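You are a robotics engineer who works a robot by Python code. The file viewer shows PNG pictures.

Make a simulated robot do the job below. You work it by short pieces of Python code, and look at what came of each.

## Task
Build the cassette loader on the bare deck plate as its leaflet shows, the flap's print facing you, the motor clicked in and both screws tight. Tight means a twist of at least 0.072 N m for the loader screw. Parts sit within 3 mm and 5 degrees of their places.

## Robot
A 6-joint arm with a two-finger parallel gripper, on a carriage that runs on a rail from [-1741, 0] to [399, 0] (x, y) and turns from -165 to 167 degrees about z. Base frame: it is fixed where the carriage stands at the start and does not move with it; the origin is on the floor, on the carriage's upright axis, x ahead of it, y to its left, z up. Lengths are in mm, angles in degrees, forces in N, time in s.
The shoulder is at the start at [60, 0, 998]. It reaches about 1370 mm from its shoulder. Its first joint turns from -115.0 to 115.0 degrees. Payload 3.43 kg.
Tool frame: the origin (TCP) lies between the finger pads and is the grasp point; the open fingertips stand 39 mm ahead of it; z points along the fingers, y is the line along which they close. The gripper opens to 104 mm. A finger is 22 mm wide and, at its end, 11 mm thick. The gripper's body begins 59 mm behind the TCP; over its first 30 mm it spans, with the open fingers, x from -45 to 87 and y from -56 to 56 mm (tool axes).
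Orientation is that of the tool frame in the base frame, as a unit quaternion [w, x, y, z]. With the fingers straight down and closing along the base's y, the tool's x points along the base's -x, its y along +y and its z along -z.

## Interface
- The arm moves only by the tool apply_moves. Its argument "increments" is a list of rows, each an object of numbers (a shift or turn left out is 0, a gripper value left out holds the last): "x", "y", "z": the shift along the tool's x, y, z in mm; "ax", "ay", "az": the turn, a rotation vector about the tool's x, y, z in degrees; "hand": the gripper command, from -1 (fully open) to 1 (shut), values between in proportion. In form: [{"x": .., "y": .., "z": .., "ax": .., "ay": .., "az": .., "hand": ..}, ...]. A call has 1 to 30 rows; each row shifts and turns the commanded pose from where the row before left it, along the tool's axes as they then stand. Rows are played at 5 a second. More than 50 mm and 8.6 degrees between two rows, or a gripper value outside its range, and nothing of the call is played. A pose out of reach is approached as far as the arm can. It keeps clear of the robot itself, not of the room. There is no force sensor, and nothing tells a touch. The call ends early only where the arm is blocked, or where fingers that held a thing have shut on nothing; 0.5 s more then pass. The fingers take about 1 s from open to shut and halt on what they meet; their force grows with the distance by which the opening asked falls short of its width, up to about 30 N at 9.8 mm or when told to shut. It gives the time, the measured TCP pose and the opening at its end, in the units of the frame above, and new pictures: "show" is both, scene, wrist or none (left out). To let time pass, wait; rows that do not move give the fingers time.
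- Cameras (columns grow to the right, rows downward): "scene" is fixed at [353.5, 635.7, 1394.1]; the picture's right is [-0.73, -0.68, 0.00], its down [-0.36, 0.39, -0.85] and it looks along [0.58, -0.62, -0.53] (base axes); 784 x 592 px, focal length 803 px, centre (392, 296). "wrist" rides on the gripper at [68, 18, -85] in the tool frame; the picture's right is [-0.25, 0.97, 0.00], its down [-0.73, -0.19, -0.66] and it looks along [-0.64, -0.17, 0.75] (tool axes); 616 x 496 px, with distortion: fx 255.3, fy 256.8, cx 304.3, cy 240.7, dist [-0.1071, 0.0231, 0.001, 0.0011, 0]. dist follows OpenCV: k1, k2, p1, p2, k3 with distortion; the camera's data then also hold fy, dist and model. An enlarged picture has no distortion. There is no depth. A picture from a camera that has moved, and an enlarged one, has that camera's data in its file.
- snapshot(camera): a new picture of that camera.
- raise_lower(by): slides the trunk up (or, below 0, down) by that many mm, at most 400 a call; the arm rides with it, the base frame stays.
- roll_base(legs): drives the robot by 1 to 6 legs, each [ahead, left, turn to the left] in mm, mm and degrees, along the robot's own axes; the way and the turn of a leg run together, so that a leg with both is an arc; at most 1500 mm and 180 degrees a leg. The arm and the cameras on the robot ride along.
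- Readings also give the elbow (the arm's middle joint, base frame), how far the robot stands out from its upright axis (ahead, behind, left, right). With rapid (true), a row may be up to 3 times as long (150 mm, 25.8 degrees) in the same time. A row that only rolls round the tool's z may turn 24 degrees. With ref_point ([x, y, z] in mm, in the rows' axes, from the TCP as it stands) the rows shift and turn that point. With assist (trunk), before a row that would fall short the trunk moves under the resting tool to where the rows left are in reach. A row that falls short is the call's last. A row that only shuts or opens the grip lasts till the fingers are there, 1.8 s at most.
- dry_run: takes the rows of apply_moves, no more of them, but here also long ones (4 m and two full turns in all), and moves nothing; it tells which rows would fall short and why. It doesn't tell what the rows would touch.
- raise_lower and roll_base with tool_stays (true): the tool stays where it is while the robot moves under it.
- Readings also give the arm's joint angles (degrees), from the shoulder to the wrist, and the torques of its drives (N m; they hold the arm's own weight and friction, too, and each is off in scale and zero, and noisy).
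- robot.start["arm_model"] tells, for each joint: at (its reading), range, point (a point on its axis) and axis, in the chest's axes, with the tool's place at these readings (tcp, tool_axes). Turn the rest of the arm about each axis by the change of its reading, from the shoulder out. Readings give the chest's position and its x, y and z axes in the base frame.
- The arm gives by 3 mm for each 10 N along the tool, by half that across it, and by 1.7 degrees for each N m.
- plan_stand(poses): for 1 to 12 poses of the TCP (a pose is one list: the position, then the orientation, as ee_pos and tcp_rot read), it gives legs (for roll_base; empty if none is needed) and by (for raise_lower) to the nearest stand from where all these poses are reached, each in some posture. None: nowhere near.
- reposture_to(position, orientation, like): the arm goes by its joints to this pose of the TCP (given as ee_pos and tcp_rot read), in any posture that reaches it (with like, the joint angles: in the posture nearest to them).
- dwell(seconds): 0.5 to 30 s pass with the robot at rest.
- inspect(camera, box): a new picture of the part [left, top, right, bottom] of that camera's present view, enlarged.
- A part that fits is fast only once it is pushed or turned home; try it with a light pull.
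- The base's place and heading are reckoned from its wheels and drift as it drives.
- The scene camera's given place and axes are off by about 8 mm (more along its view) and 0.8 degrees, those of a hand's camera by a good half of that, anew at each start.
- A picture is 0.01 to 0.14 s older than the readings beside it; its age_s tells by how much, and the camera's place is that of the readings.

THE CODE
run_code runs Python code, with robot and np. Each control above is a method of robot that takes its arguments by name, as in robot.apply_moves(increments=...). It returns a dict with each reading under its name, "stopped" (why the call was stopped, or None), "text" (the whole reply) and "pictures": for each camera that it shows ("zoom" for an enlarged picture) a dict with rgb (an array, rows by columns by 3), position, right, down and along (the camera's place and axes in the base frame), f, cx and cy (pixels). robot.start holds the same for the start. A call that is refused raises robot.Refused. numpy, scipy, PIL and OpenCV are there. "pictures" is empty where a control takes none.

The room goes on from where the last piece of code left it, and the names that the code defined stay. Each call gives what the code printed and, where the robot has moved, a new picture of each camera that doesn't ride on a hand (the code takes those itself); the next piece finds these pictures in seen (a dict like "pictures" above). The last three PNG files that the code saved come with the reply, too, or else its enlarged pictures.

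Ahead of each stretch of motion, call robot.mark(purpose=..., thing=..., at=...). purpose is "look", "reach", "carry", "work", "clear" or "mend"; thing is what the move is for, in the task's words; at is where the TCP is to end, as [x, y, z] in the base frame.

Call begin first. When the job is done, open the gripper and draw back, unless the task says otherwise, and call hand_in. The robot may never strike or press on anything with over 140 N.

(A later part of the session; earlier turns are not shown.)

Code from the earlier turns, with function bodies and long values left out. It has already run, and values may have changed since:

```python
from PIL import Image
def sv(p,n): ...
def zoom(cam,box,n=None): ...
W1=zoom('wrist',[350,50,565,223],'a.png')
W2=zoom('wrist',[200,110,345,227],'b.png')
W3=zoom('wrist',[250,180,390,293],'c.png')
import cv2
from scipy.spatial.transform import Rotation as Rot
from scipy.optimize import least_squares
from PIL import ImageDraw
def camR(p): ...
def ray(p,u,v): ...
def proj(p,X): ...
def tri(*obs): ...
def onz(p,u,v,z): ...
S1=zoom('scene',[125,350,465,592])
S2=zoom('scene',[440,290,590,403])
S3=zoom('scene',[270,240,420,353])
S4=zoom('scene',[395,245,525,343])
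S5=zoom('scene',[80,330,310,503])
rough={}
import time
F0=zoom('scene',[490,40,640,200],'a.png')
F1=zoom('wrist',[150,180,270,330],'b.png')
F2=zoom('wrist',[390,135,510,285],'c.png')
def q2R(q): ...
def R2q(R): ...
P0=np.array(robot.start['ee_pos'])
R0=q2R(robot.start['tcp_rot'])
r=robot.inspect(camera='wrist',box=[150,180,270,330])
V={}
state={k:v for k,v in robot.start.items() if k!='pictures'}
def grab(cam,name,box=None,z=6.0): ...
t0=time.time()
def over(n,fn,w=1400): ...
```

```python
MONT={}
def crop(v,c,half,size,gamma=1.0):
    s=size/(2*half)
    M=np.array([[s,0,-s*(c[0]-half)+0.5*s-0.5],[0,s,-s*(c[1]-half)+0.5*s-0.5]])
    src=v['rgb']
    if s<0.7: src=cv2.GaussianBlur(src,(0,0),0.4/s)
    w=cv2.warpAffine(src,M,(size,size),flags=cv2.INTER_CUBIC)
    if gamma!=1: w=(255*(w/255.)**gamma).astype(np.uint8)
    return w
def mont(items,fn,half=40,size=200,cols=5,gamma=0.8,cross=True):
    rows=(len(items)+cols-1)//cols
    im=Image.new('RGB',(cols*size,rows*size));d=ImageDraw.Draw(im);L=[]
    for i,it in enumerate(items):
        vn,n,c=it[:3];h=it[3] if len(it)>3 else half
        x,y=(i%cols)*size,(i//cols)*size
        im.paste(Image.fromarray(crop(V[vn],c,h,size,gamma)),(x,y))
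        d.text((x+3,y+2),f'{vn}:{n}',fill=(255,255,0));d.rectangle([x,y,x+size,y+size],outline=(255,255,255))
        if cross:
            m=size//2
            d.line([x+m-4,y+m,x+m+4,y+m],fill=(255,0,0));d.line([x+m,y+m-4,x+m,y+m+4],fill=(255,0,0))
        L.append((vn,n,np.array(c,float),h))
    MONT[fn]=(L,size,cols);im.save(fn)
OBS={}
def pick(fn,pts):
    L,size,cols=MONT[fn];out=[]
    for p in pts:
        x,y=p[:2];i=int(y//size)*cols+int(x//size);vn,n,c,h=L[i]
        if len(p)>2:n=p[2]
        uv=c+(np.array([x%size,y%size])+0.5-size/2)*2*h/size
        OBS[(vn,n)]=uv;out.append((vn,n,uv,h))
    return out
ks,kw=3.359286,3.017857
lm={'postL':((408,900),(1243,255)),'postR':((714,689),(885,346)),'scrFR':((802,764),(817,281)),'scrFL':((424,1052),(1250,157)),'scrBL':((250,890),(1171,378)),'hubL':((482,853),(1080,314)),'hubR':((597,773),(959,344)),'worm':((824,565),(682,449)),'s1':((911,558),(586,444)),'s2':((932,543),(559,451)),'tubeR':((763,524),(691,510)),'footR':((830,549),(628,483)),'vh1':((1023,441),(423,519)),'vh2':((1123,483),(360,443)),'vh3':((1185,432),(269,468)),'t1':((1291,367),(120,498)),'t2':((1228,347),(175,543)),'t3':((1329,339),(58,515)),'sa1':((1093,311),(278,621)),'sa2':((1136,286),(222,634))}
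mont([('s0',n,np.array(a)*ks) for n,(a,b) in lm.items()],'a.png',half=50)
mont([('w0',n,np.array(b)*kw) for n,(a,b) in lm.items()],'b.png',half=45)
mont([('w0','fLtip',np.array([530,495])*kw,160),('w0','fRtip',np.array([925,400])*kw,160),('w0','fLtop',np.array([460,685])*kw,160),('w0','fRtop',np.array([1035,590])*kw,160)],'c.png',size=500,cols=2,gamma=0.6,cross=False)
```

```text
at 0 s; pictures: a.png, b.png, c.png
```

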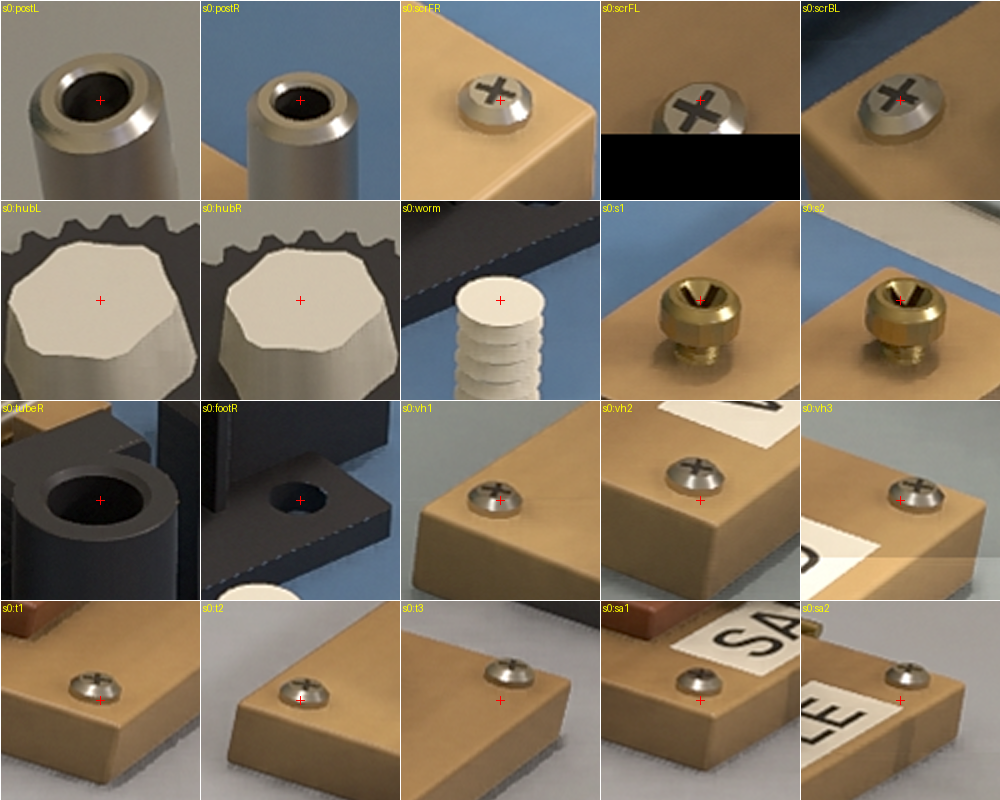

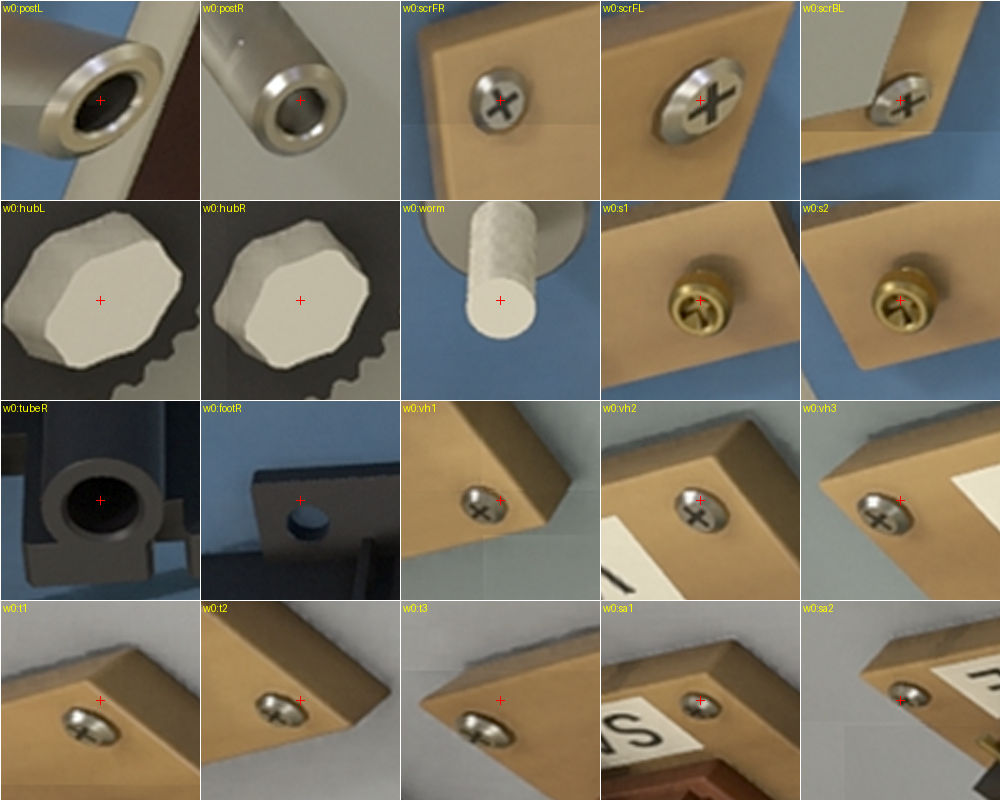

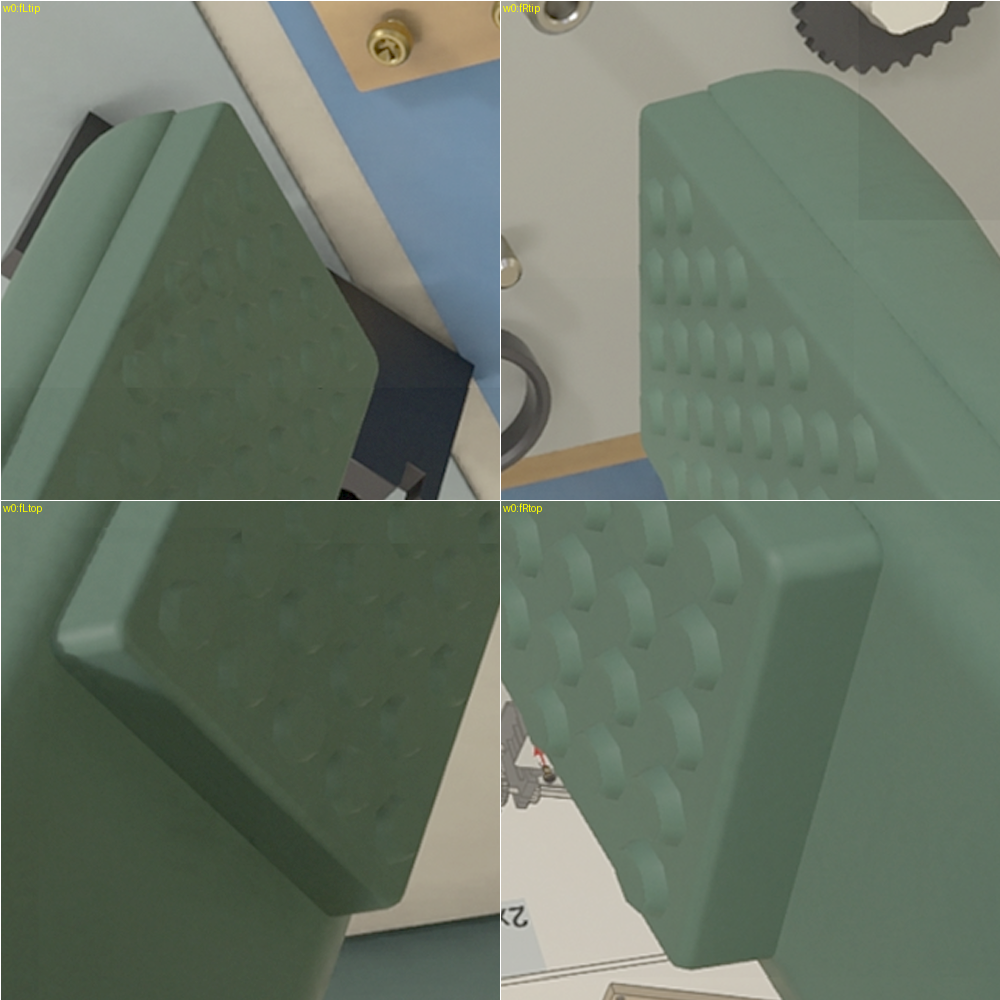

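```python
pick('a.png',[(96,94),(302,98),(495,91),(696,111),(898,96),(92,299),(304,299),(500,300),(700,293),(906,293),(96,495),(298,497),(495,491),(695,467),(917,487),(96,680),(304,685),(510,665),(698,674),(908,669)])
pick('b.png',[(107,103),(304,114),(502,104),(710,100),(909,101),(113,304),(306,309),(500,308),(698,312),(900,313),(101,506),(308,522),(480,509),(697,514),(879,518),(84,732),(275,715),(478,735),(697,710),(904,698)])
pick('c.png',[(228,99,'pad-+t'),(381,362,'pad--t'),(120,640,'pad-+b'),(402,906,'pad--b'),(640,104,'pad++t'),(641,452,'pad+-t'),(776,560,'pad++b'),(678,972,'pad+-b')])
mont([('s0','a',np.array([1058,250])*ks,130),('s0','b',np.array([1070,135])*ks,130),('s0','c',np.array([932,315])*ks,130),('s0','d',np.array([940,175])*ks,130)],'c.png',size=500,cols=2,gamma=0.6,cross=False)
```

```text
at 0 s; pictures: c.png
```

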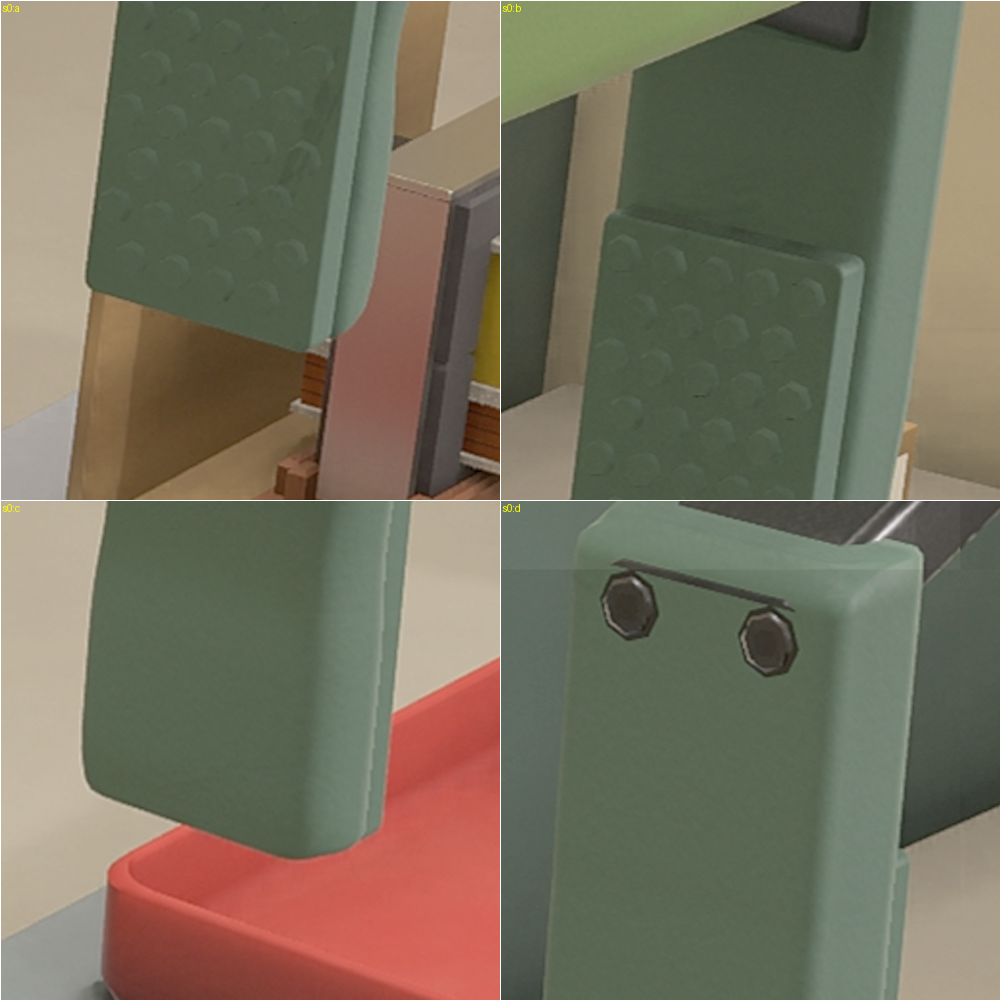

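```python
pick('c.png',[(84,288,'pad--t'),(311,355,'pad-+t'),(606,213,'pad--b'),(841,265,'pad-+b'),(383,829,'pad++t'),(909,852,'pad++b')])
Rd=np.diag([-1.,1,-1])
V['w0']['P']=V['s0']['P']=np.array([709.3,37.3,1141.9]);V['w0']['R']=V['s0']['R']=Rd.copy()
Rm0=Rd.T@V['w0']['Rc0'];tm0=Rd.T@(V['w0']['position0']-V['w0']['P']);print(tm0,Rm0.T.round(4).tolist())
Rs0=V['s0']['Rc0'];ts0=V['s0']['position0']
def rv(a): return Rot.from_rotvec(np.radians(a)).as_matrix()
LEVEL=[['postL','postR'],['scrFR','scrFL','scrBL','scrBR'],['hubL','hubR'],['vh1','vh2','vh3'],['t1','t2','t3'],['sa1','sa2'],['s1','s2'],['pinL','pinR']]
LM={};CAL={}
def setcam(v,Rc,t):
    v['position']=t;v['right'],v['down'],v['along']=Rc.T
def applycal(v):
    if v['cam']=='scene': setcam(v,CAL['Rs'],CAL['ts'])
    else:
        d=v.get('d',np.zeros(6));R=rv(d[3:])@v['R'];P=v['P']+d[:3]
        setcam(v,R@CAL['Rm'],P+R@CAL['tm'])
def BA(sp=0.25,sr=0.08,verbose=True):
    names=sorted({n for (vn,n) in OBS if not n.startswith('pad') and sum(1 for k in OBS if k[1]==n)>1})
    obs=[(vn,n,uv) for (vn,n),uv in OBS.items() if n in names or n.startswith('pad')]
    wv=sorted({vn for vn,n,uv in obs if V[vn]['cam']=='wrist'})
    X0=[tri(*[(V[vn],*uv) for vn,m,uv in obs if m==n])[0] for n in names]
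    x0=np.r_[np.zeros(12),10.5,39,-35,0,np.zeros(6*len(wv)),np.ravel(X0)]
    def res(x,rep=False):
        Rs=rv(x[3:6])@Rs0;ts=ts0+x[:3];Rm=rv(x[9:12])@Rm0;tm=tm0+x[6:9];w,zt,zb,yo=x[12:16]
        D=dict(zip(wv,x[16:16+6*len(wv)].reshape(-1,6)));X=dict(zip(names,x[16+6*len(wv):].reshape(-1,3)))
        C={}
        for vn in wv:
            R=rv(D[vn][3:])@V[vn]['R'];P=V[vn]['P']+D[vn][:3];C[vn]=(R@Rm,P+R@tm,R,P)
        r=[]
        for vn,n,uv in obs:
            v=V[vn]
            Rc,t,R,P=C[vn] if vn in C else (Rs,ts,v['R'],v['P'])
            if n.startswith('pad'):
                Y=P+R@np.array([w*(1 if n[4]=='+' else -1),(v['gap']/2+yo)*(1 if n[3]=='+' else -1),zt if n[5]=='t' else zb]);s=2.5
            else: Y=X[n];s=1.0
            c=Rc.T@(Y-t);e=np.array([v['f']*c[0]/c[2]+v['cx'],v['f']*c[1]/c[2]+v['cy']])-uv
            r+=list(e/s)
            if rep and np.hypot(*e)>1.5*s: print('  res',vn,n,e)
        for g in LEVEL:
            g=[n for n in g if n in X]
            r+=[(X[n][2]-X[g[0]][2])/0.1 for n in g[1:]]
        r+=list(x[:3]/10)+list(x[3:6]/0.8)+list(x[6:9]/5)+list(x[9:12]/0.5)+[(w-10.7)/0.5,(zt-39)/0.5,(yo-0.1)/0.3]
        for vn in wv: r+=list(D[vn][:3]/sp)+list(D[vn][3:]/sr)
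        if rep:
            CAL.update(Rs=Rs,ts=ts,Rm=Rm,tm=tm,pad=x[12:16]);LM.update(X)
            for vn in wv: V[vn]['d']=D[vn]
        return np.array(r)
    s=least_squares(res,x0,loss='soft_l1',f_scale=2);res(s.x,True)
    sd=np.sqrt(np.diag(np.linalg.inv(s.jac.T@s.jac)))
    for v in V.values(): applycal(v)
    print('cost',s.cost,'n',len(s.fun)-len(x0));print('scene',s.x[:6],sd[:6]);print('wrist',s.x[6:12],sd[6:12]);print('pad',s.x[12:16])
    for vn in wv: print(vn,V[vn]['d'])
    if verbose:
        for n,e in zip(names,sd[16+6*len(wv):].reshape(-1,3)): print(n,LM[n],e)
BA()
```

```text
[ 66.8  20.2 -85.4] [[-0.2524, 0.9676, -0.0007], [-0.7291, -0.1906, -0.6573], [-0.6361, -0.1654, 0.7536]]
  res w0 pad-+b [ 0.43 -4.13]
cost 9.749721730863644 n 57
scene [-6.35 -2.24  4.79  1.    0.18  0.42] [2.92 3.64 2.38 0.07 0.1  0.13]
wrist [ 6.24 -4.64 -1.02  0.17 -0.32  0.63] [0.43 0.28 0.87 0.08 0.11 0.11]
pad [ 10.65  39.02 -29.48   0.03]
w0 [ 0.01 -0.    0.01 -0.03 -0.01 -0.  ]
footR [907.48 -92.84 791.18] [1.63 1.12 2.44]
hubL [833.16 306.18 816.84] [1.16 1.84 2.14]
hubR [833.11 217.51 816.83] [1.1  1.31 2.14]
postL [801.55 374.01 857.39] [1.06 2.23 1.87]
postR [801.69 149.54 857.41] [0.88 0.88 1.87]
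s1 [ 847.09 -113.7   800.57] [1.27 1.14 2.32]
s2 [ 847.3  -141.56  800.56] [1.29 1.3  2.32]
sa1 [ 983.12 -603.73  799.31] [3.25 5.58 3.39]
sa2 [ 982.75 -692.18  799.31] [3.33 6.23 3.39]
scrBL [918.44 402.76 801.35] [1.71 2.55 2.24]
scrFL [761.22 402.69 801.34] [1.03 2.42 2.23]
scrFR [761.14 115.12 801.34] [0.75 0.72 2.23]
t1 [ 781.73 -614.83  798.76] [1.83 4.73 2.79]
t2 [ 842.9  -614.97  798.76] [2.1  4.7  2.79]
t3 [ 781.8  -703.52  798.76] [1.98 5.31 2.79]
tubeR [920.99 -29.51 838.07] [1.63 0.83 2.11]
vh1 [ 884.03 -321.11  800.93] [1.75 2.45 2.45]
vh2 [ 789.63 -321.25  800.94] [1.27 2.46 2.45]
vh3 [ 789.48 -430.44  800.93] [1.43 3.15 2.45]
worm [855.33 -19.63 836.78] [1.23 0.71 2.07]
at 0 s; pictures: none, as the robot has not moved
```

```python
mont([('s0','bR',np.array([790,535])*ks,220)],'a.png',size=1000,cols=1,gamma=0.5,cross=False)
mont([('s0','bL',np.array([925,478])*ks,240)],'b.png',size=1000,cols=1,gamma=0.5,cross=False)
mont([('w0','bR',np.array([657,470])*kw,200)],'c.png',size=1000,cols=1,gamma=0.5,cross=False)
```

```text
at 0 s; pictures: a.png, b.png, c.png
```

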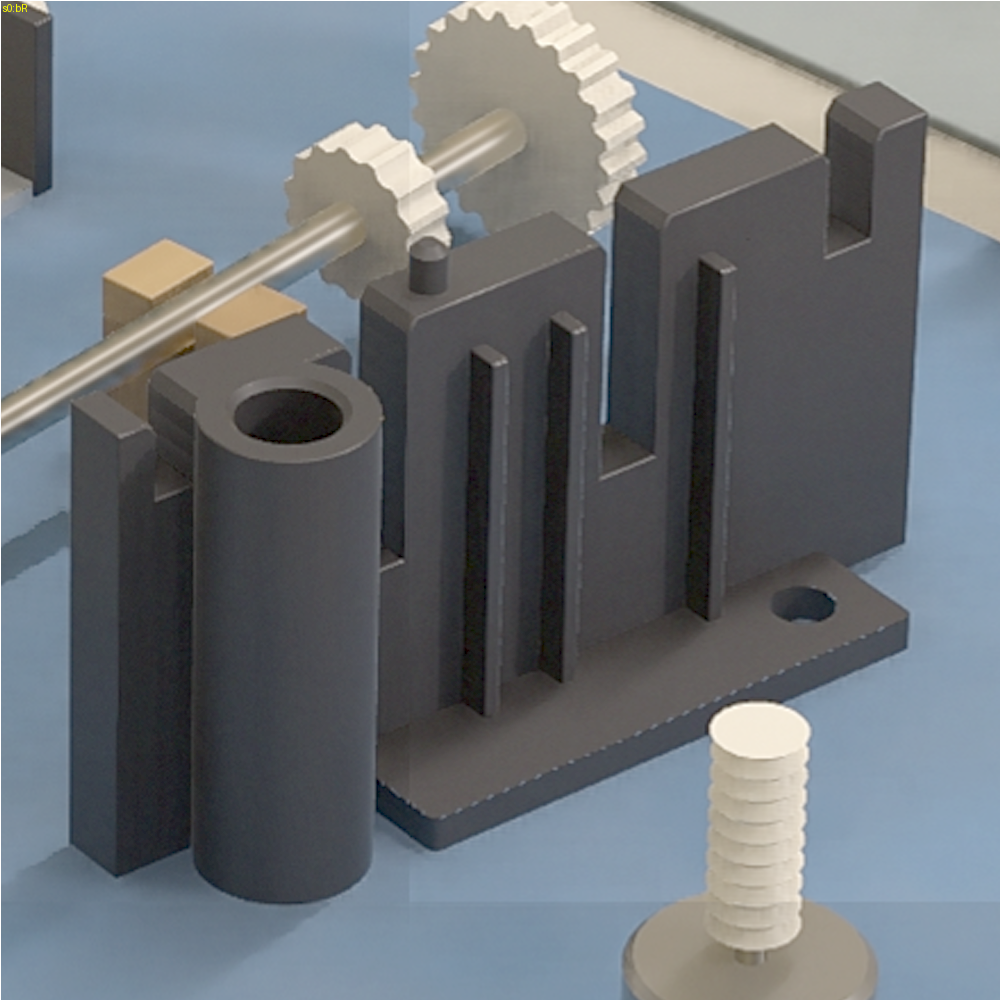

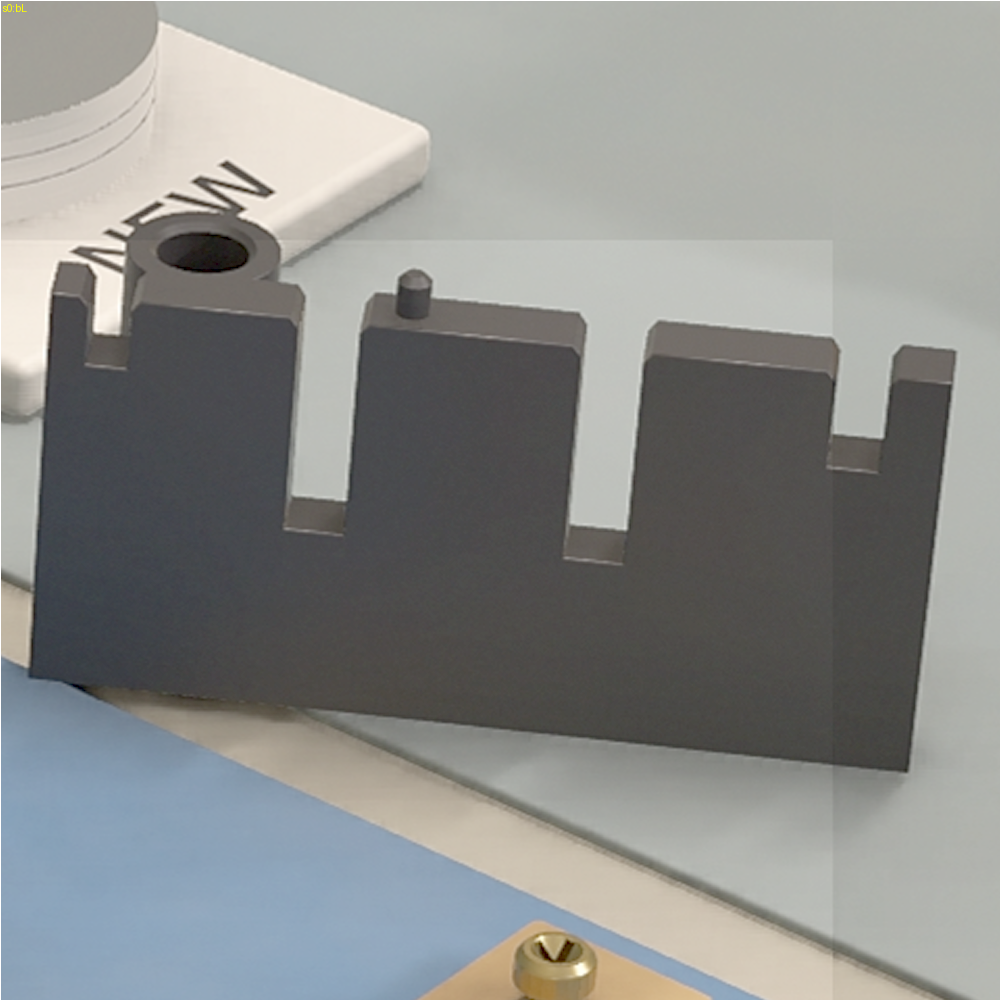

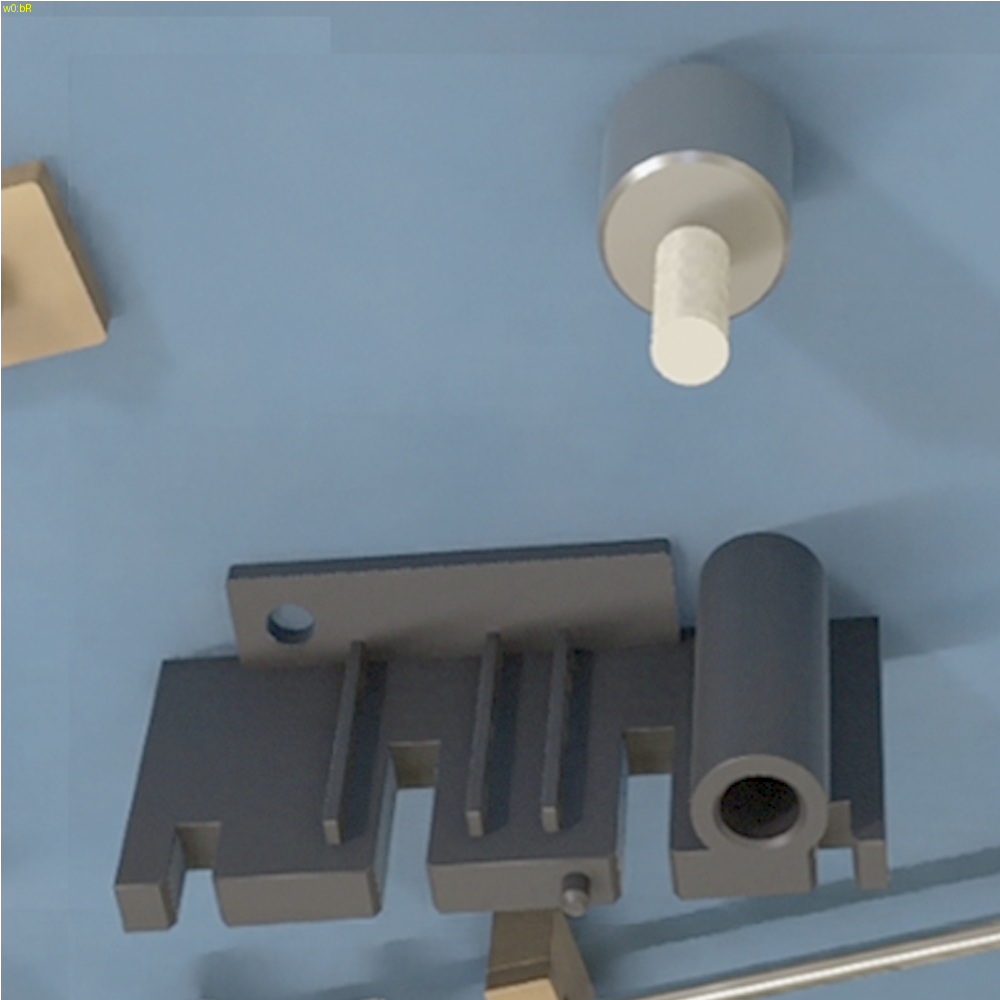

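```python
def mp(fn,x,y):
    L,size,cols=MONT[fn];i=int(y//size)*cols+int(x//size);vn,n,c,h=L[i]
    return (V[vn],*(c+(np.array([x%size,y%size])+0.5-size/2)*2*h/size))
def onpl(o,X0,nrm):
    p,d=ray(*o);nrm=np.array(nrm,float);return p+d*((np.array(X0)-p)@nrm)/(d@nrm)
pr={'bRfb':((117,877),(879,616)),'bRrb':((904,541),(163,660)),'bRrt':((928,113),(115,883)),'bRft':((120,436),(886,838)),'bRpin':((429,243),(575,903)),'f1':((910,612),(227,577)),'f2':((438,821),(672,553)),'bRrti':((878,81),(123,933)),'bRfti':((72,400),(887,888))}
T={}
for n,(a,b) in pr.items():
    T[n],e=tri(mp('a.png',*a),mp('c.png',*b));print(n,T[n],e)
ex=T['bRrb']-T['bRfb'];ex[2]=0;ex/=np.linalg.norm(ex);ey=np.cross([0,0,1],ex);print('yaw R',np.degrees(np.arctan2(ex[1],ex[0])))
zT=(T['bRrb'][2]+T['bRfb'][2])/2
O=np.r_[LM['tubeR'][:2],zT];B=np.array([ex,ey,[0,0,1]])
for n in T: print(n,B@(T[n]-O))
print('foot',B@(LM['footR']-O))
for q in [(155,499),(380,570),(404,559),(598,479),(655,456),(825,258),(870,239),(410,332),(419,318),(596,247),(605,256),(662,229),(670,216),(820,156),(830,165),(875,142),(884,130)]: print(q,B@(onpl(mp('a.png',*q),T['bRfb'],ey)-O))
for q in [(194,412),(383,412),(224,412),(352,412),(236,414),(342,414)]: print(q,np.linalg.norm((onz(*mp('a.png',*q),zT+50)-O)[:2]))
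print('foot hole d',np.linalg.norm(onz(*mp('a.png',771,604),zT+3)-onz(*mp('a.png',837,604),zT+3)))
print('pin d',np.linalg.norm(onz(*mp('a.png',409,280),zT+50)-onz(*mp('a.png',448,280),zT+50)))
for a,b in [((499,362),(550,808)),((578,330),(474,812)),((728,270),(331,821))]: print('rib',B@(tri(mp('a.png',*a),mp('c.png',*b))[0]-O))
a,b=onz(*mp('b.png',29,678),zT),onz(*mp('b.png',908,772),zT);print('L',a,b,np.linalg.norm(a-b),np.degrees(np.arctan2(*(b-a)[1::-1])))
a,b=onz(*mp('b.png',51,292),zT+50),onz(*mp('b.png',953,382),zT+50);print('L',a,b,np.linalg.norm(a-b),np.degrees(np.arctan2(*(b-a)[1::-1])))
print('tubeL',onz(*mp('b.png',203,249),zT+50))
pick('a.png',[(*a,n) for n,(a,b) in pr.items() if n in('bRfb','bRrb','bRrt','bRft')]);pick('c.png',[(*b,n) for n,(a,b) in pr.items() if n in('bRfb','bRrb','bRrt','bRft')])
pick('b.png',[(29,678,'bLfbi'),(908,772,'bLrbi'),(51,292,'bLfti'),(953,382,'bLrti'),(203,249,'tubeL'),(956,351,'bLrt')])
mont([('s0','ring',np.array([625,680])*ks,120),('w0','ring',np.array([860,425])*kw,120),('s0','motor',np.array([823,597])*ks,130),('s0','postR',np.array([714,722])*ks,140)],'a.png',size=500,cols=2,gamma=0.6,cross=False)
mont([('s0','pinL',np.array([343,895])*ks,70),('w0','pinL',np.array([1165,331])*kw,70),('s0','screws',np.array([921,560])*ks,120),('w0','screws',np.array([574,445])*kw,110)],'b.png',size=500,cols=2,gamma=0.7,cross=False)
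```

```text
bRfb [929.91 -15.11 787.35] [0.21, 0.21]
bRrb [ 911.08 -113.54  787.14] [0.11, 0.11]
bRrt [ 910.55 -113.17  838.21] [0.03, 0.03]
bRft [929.43 -14.82 838.49] [0.02, 0.02]
bRpin [925.82 -55.23 843.02] [0.03, 0.03]
f1 [898.11 -98.38 791.56] [0.18, 0.18]
f2 [909.72 -39.01 791.4 ] [0.4, 0.4]
bRrti [ 918.93 -115.58  837.54] [0.17, 0.17]
bRfti [937.46 -16.78 838.23] [0.13, 0.13]
yaw R -100.830062561783
bRfb [-15.82   6.05   0.1 ]
bRrb [84.39  6.05 -0.1 ]
bRrt [84.12  5.47 50.97]
bRft [-16.02   5.54  51.25]
bRpin [24.35  9.58 55.77]
f1 [71.94 -9.53  4.32]
f2 [11.45 -9.28  4.15]
bRrti [84.93 14.16 50.3 ]
bRfti [-15.61  13.79  50.98]
foot [64.74 -1.37  3.94]
(155, 499) [-11.37   6.05  42.05]
(380, 570) [16.31  6.05 23.06]
(404, 559) [19.29  6.05 23.17]
(598, 479) [43.64  6.05 23.07]
(655, 456) [50.9   6.05 22.98]
(825, 258) [72.03  6.05 38.23]
(870, 239) [77.86  6.05 38.3 ]
(410, 332) [19.37  6.05 49.31]
(419, 318) [20.44  6.05 50.5 ]
(596, 247) [42.36  6.05 50.46]
(605, 256) [43.54  6.05 48.99]
(662, 229) [50.69  6.05 49.45]
(670, 216) [51.65  6.05 50.59]
(820, 156) [70.74  6.05 50.53]
(830, 165) [72.1   6.05 48.99]
(875, 142) [77.87  6.05 49.56]
(884, 130) [78.98  6.05 50.55]
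(194, 412) 9.114755419668555
(383, 412) 8.965305351981302
(224, 412) 6.29032480971983
(352, 412) 6.049841130432304
(236, 414) 5.115723706943482
(342, 414) 5.047705661893689
foot hole d 6.605108703268796
pin d 3.7751390008193053
rib [27.27  2.15 44.95]
rib [37.18  2.2  44.82]
rib [55.93  2.16 44.81]
L [ 936.1  -163.93  787.24] [ 850.27 -215.37  787.24] 100.06611218215204 -149.0670692643055
L [ 937.35 -165.49  837.24] [ 851.26 -217.05  837.24] 100.34672147975283 -149.0808865687737
tubeL [ 930.75 -184.93  837.24]
at 0 s; pictures: a.png, b.png
```

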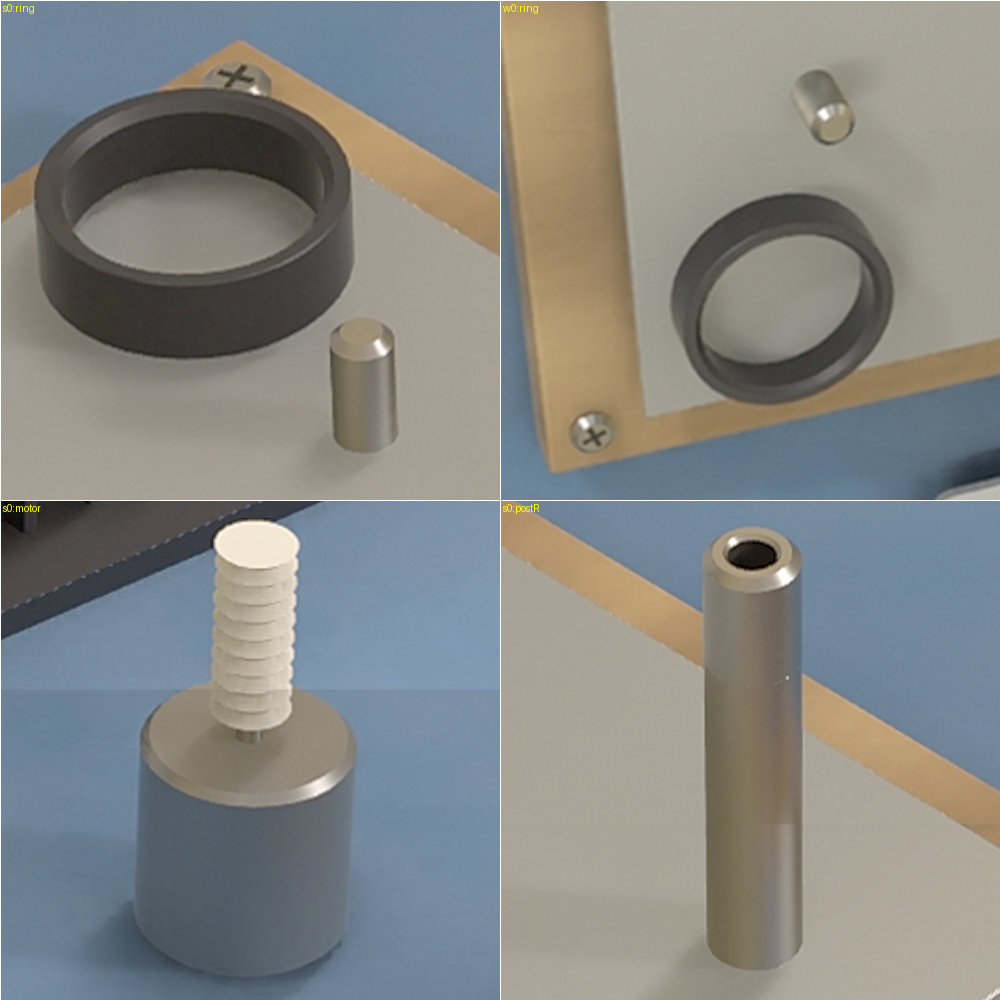

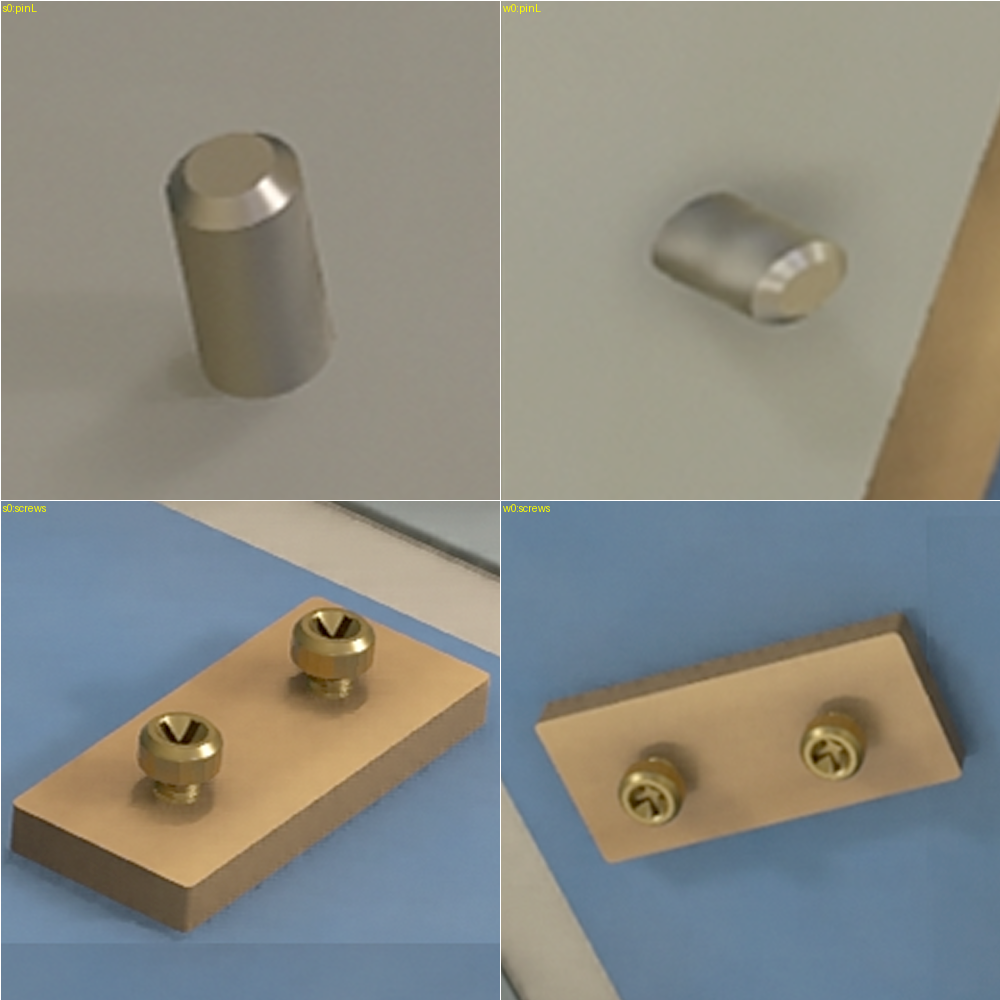

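```python
pick('a.png',[(193,187,'ring'),(790,312,'ring'),(361,331,'pinR'),(834,126,'pinR'),(235,76,'scrBR'),(594,436,'scrBR')])
pick('b.png',[(230,166,'pinL'),(809,289,'pinL')])
LEVEL+= [['bRfb','bRrb'],['bRrt','bRft','tubeR']]
BA()
def wid(fn,a,b,X):
    o,d1=ray(*mp(fn,*a));o,d2=ray(*mp(fn,*b));return np.linalg.norm(d1-d2)*np.linalg.norm(np.array(X)-o)
def zax(o,X):
    p,d=ray(*o);t=((np.array(X)[:2]-p[:2])@d[:2])/(d[:2]@d[:2]);return (p+t*d)
print('ring od',wid('a.png',(36,192),(351,182),LM['ring']),'id',wid('a.png',(64,200),(325,192),LM['ring']))
print('pin',wid('a.png',(329,352),(395,350),LM['pinR']),zax(mp('a.png',366,432),LM['pinR']))
print('post',wid('a.png',(702,570),(802,570),LM['postR']),zax(mp('a.png',754,938),LM['postR']),'hole',wid('a.png',(728,556),(777,556),LM['postR']))
print('motor',wid('a.png',(139,745),(358,752),LM['worm']-[0,0,24]),zax(mp('a.png',249,737),LM['worm']),zax(mp('a.png',242,916),LM['worm']),'worm',wid('a.png',(214,545),(300,545),LM['worm']))
print('screw head',wid('b.png',(139,748),(223,751),LM['s1']),'shank',wid('b.png',(156,790),(200,792),LM['s1']),[zax(mp('b.png',180,y),LM['s1'])[2] for y in (729,738,762,793)])
print(tri(mp('b.png',190,886),mp('b.png',897,631)),tri(mp('b.png',491,676),mp('b.png',535,724)),tri(mp('b.png',12,805),mp('b.png',963,775)))
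mont([('s0','tray',np.array([618,520])*ks,420)],'a.png',size=1000,cols=1,gamma=0.6,cross=False)
mont([('w0','tray',np.array([722,550])*kw,360)],'b.png',size=1000,cols=1,gamma=0.6,cross=False)
mont([('s0','sd',np.array([900,645])*ks,220),('s0','sdt',np.array([990,600])*ks,200),('w0','sd',np.array([660,355])*kw,220),('w0','sdt',np.array([555,375])*kw,200)],'c.png',size=500,cols=2,gamma=0.7,cross=False)
```

```text
res w0 pad-+b [ 0.3  -4.17]
cost 11.090029860463819 n 70
scene [-6.62 -1.96  4.65  0.99  0.16  0.42] [2.88 3.62 2.27 0.06 0.09 0.13]
wrist [ 6.23 -4.62 -1.01  0.18 -0.33  0.64] [0.43 0.28 0.86 0.07 0.1  0.11]
pad [ 10.65  39.02 -29.48   0.03]
w0 [ 0.05  0.02  0.01 -0.04 -0.01 -0.  ]
bRfb [930.03 -15.21 787.22] [1.69 0.77 2.39]
bRft [929.73 -14.99 838.28] [1.65 0.73 2.04]
bRrb [ 911.11 -113.52  787.22] [1.62 1.17 2.39]
bRrt [ 910.62 -113.17  838.27] [1.58 1.13 2.04]
footR [907.61 -92.88 791.19] [1.62 1.11 2.4 ]
hubL [833.32 306.22 816.7 ] [1.13 1.81 2.12]
hubR [833.27 217.52 816.69] [1.08 1.27 2.12]
pinL [866.78 375.16 818.56] [1.36 2.27 2.12]
pinR [866.68 148.51 818.56] [1.24 0.94 2.12]
postL [801.69 374.08 857.24] [1.04 2.2  1.86]
postR [801.84 149.52 857.27] [0.86 0.84 1.86]
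ring [895.91 141.88 815.54] [1.42 0.94 2.17]
s1 [ 847.2  -113.75  800.57] [1.26 1.13 2.29]
s2 [ 847.41 -141.61  800.56] [1.28 1.29 2.29]
sa1 [ 982.91 -603.22  799.79] [3.2  5.44 3.24]
sa2 [ 982.56 -691.64  799.79] [3.29 6.09 3.24]
scrBL [918.66 402.84 801.17] [1.68 2.5  2.22]
scrBR [918.87 115.05 801.14] [1.58 0.88 2.22]
scrFL [761.35 402.77 801.15] [0.99 2.38 2.22]
scrFR [761.28 115.08 801.15] [0.7  0.67 2.22]
t1 [ 781.76 -614.78  798.93] [1.81 4.66 2.7 ]
t2 [ 842.94 -614.95  798.93] [2.08 4.64 2.7 ]
t3 [ 781.84 -703.5   798.93] [1.96 5.24 2.7 ]
tubeR [920.97 -29.41 838.26] [1.6  0.77 2.04]
vh1 [ 884.12 -321.14  801.02] [1.74 2.44 2.4 ]
vh2 [ 789.69 -321.25  801.02] [1.26 2.45 2.4 ]
vh3 [ 789.55 -430.48  801.02] [1.42 3.13 2.4 ]
worm [855.45 -19.66 836.75] [1.22 0.69 2.05]
ring od 29.26176467431754 id 24.243816901188975
pin 5.9864020563673375 [866.65 148.48 806.69]
post 9.897232437086872 [801.79 149.48 806.57] hole 4.850581007838602
motor 23.78318819941221 [855.33 -19.76 811.19] [855.24 -19.83 786.95] worm 9.216458969787935
screw head 8.85102201404198 shank 4.63783334554962 [np.float64(800.630594476151), np.float64(799.4836062267274), np.float64(796.4186083277604), np.float64(792.4459015122427)]
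(array([835.15, -99.96, 793.04]), [0.02, 0.02]) (array([ 835.35, -154.91,  792.63]), [0.05, 0.05]) (array([858.63, -99.86, 792.64]), [0.19, 0.19])
at 0 s; pictures: a.png, b.png, c.png
```

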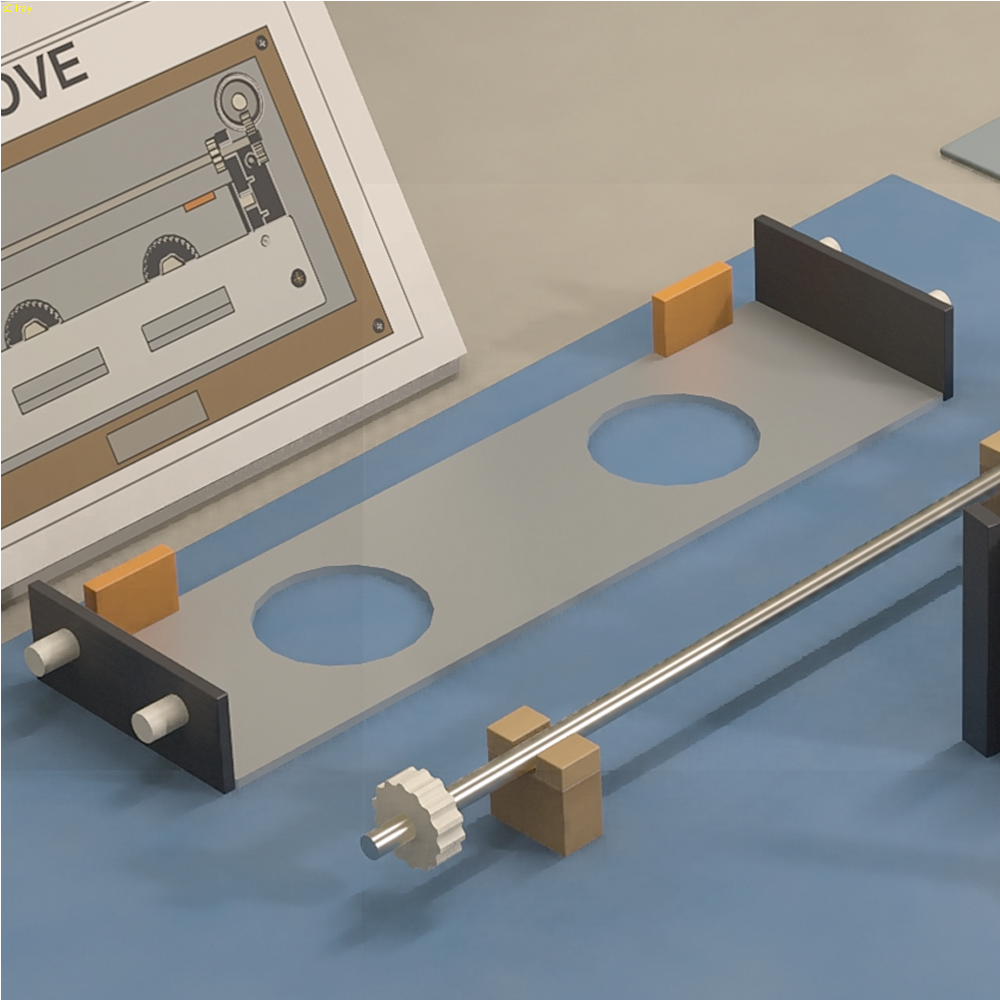

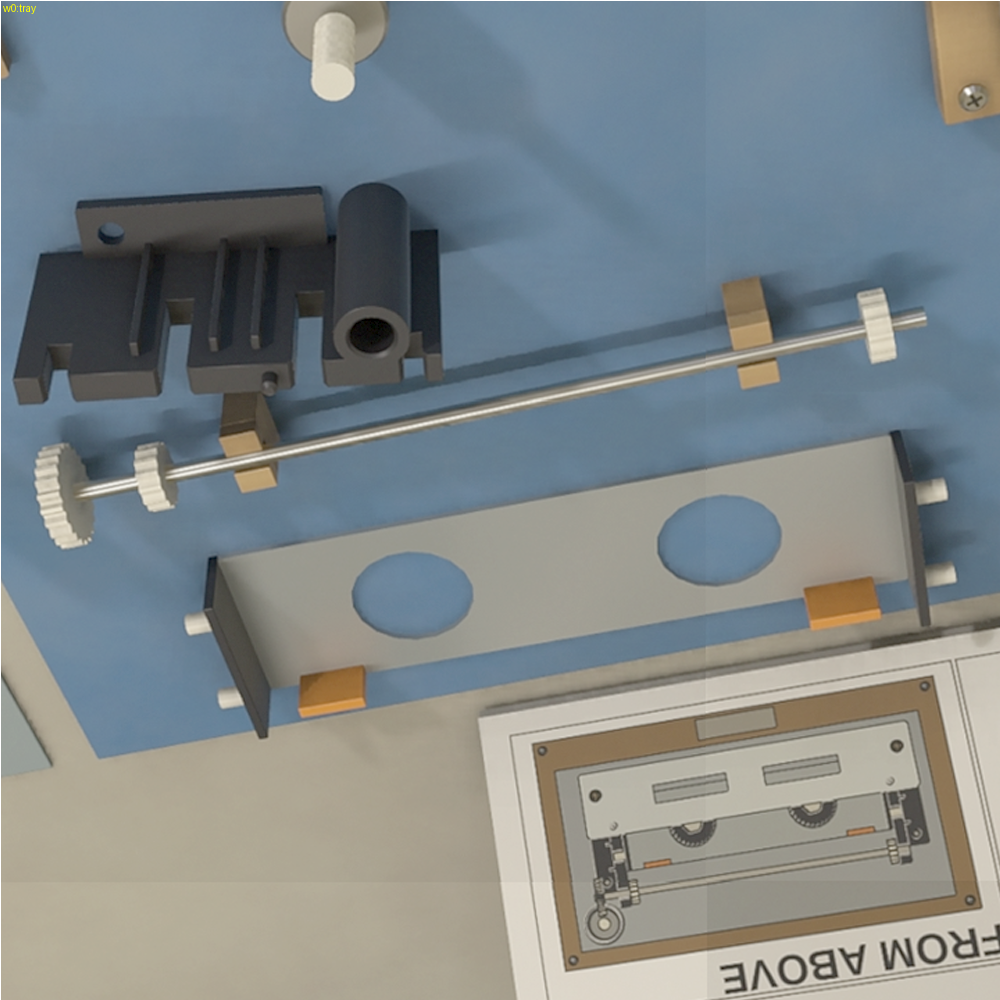

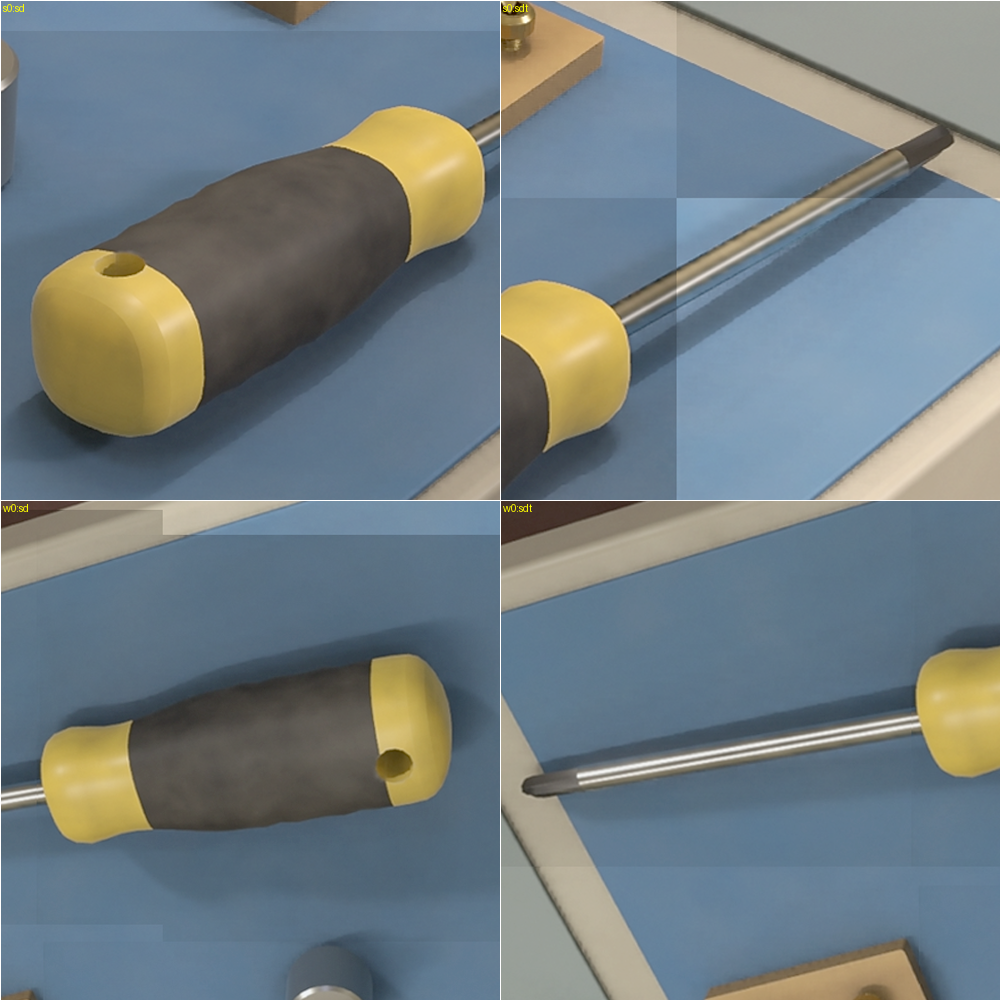

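```python
zT=787.2
for n,(a,b) in {'trRfo':((955,306),(204,609)),'trRro':((762,214),(260,739)),'trLfo':((219,700),(915,485)),'trLro':((28,585),(930,624)),'trLfb':((225,794),(901,430)),'hL':((343,615),(719,540)),'hR':((674,439),(413,595)),'pinf':((144,727),(947,488)),'pinr':((35,660),(956,573)),'shL':((369,847),(926,316)),'tabL':((176,552),(811,620)),'tabL2':((96,593),(880,610)),'blk':((599,745),(728,315)),'mat':((892,174),(99,758)),'leaf':((467,355),(479,717))}.items():
    T[n],e=tri(mp('a.png',*a),mp('b.png',*b));print(n,T[n],e)
print('tray pin d',wid('a.png',(150,704),(168,733),T['pinf']),'shaft d',wid('a.png',(700,640),(711,660),T['shL']+[-5,-90,0]))
for q in [(893,321),(865,330),(170,473),(140,480),(80,492),(45,497)]: print(q,onz(*mp('b.png',*q),T['shL'][2]))
for n,(a,b) in {'sdtip':((953,132),(522,786)),'sdblk':((904,160),(579,780)),'sdhole':((121,265),(394,766)),'sdneck':((617,316),(919,719))}.items():
    T[n],e=tri(mp('c.png',*a),mp('c.png',*b));print(n,T[n],e)
for q in [(372,659),(390,806),(451,725),(250,680),(268,824),(131,721),(150,829),(70,728),(88,843)]: print(q,onz(*mp('c.png',*q),803))
mont([('s0','flap',np.array([345,745])*ks,660)],'a.png',size=1200,cols=1,gamma=0.6,cross=False)
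mont([('w0','fR',np.array([920,500])*kw,150),('w0','fL',np.array([1125,450])*kw,170)],'b.png',size=500,cols=2,gamma=0.6,cross=False)
```

```text
trRfo [1020.63 -105.38  809.19] [0.24, 0.24]
trRro [1076.19 -106.75  808.63] [0.2, 0.2]
trLfo [1025.58   88.6   808.84] [0.91, 0.91]
trLro [1080.2    87.46  808.27] [0.05, 0.05]
trLfb [1025.17   88.95  787.72] [0.38, 0.38]
hL [1051.42   35.22  788.97] [0.13, 0.13]
hR [1049.42  -53.14  789.26] [0.15, 0.15]
pinf [1036.35   97.46  801.73] [0.29, 0.29]
pinr [1068.2    96.83  801.83] [0.49, 0.49]
shL [975.24  97.58 804.61] [0.17, 0.17]
tabL [1075.22   55.73  802.89] [0.26, 0.26]
tabL2 [1076.45   74.89  802.46] [0.49, 0.49]
blk [962.79  50.81 806.82] [1.75, 1.75]
mat [1094.58 -166.12  786.67] [0.15, 0.15]
leaf [1103.39  -46.81  790.05] [0.34, 0.34]
tray pin d 6.246827228797949 shaft d 4.2351949800308875
(893, 321) [974.87  89.57 804.61]
(865, 330) [975.85  82.55 804.61]
(170, 473) [975.12 -99.77 804.61]
(140, 480) [ 975.36 -108.23  804.61]
(80, 492) [ 975.18 -125.04  804.61]
(45, 497) [ 974.4  -134.66  804.61]
sdtip [ 771.88 -169.76  793.94] [0.12, 0.12]
sdblk [ 773.66 -156.09  794.19] [0.5, 0.5]
sdhole [789.7   15.92 817.98] [0.25, 0.25]
sdneck [776.51 -70.34 805.59] [1.29, 1.29]
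(372, 659) [769.7   16.11 803.  ]
(390, 806) [804.97  11.14 803.  ]
(451, 725) [789.55  30.48 803.  ]
(250, 680) [766.73 -13.13 803.  ]
(268, 824) [801.39 -19.58 803.  ]
(131, 721) [768.35 -43.79 803.  ]
(150, 829) [794.83 -48.6  803.  ]
(70, 728) [766.05 -58.62 803.  ]
(88, 843) [794.14 -64.98 803.  ]
at 0 s; pictures: a.png, b.png
```

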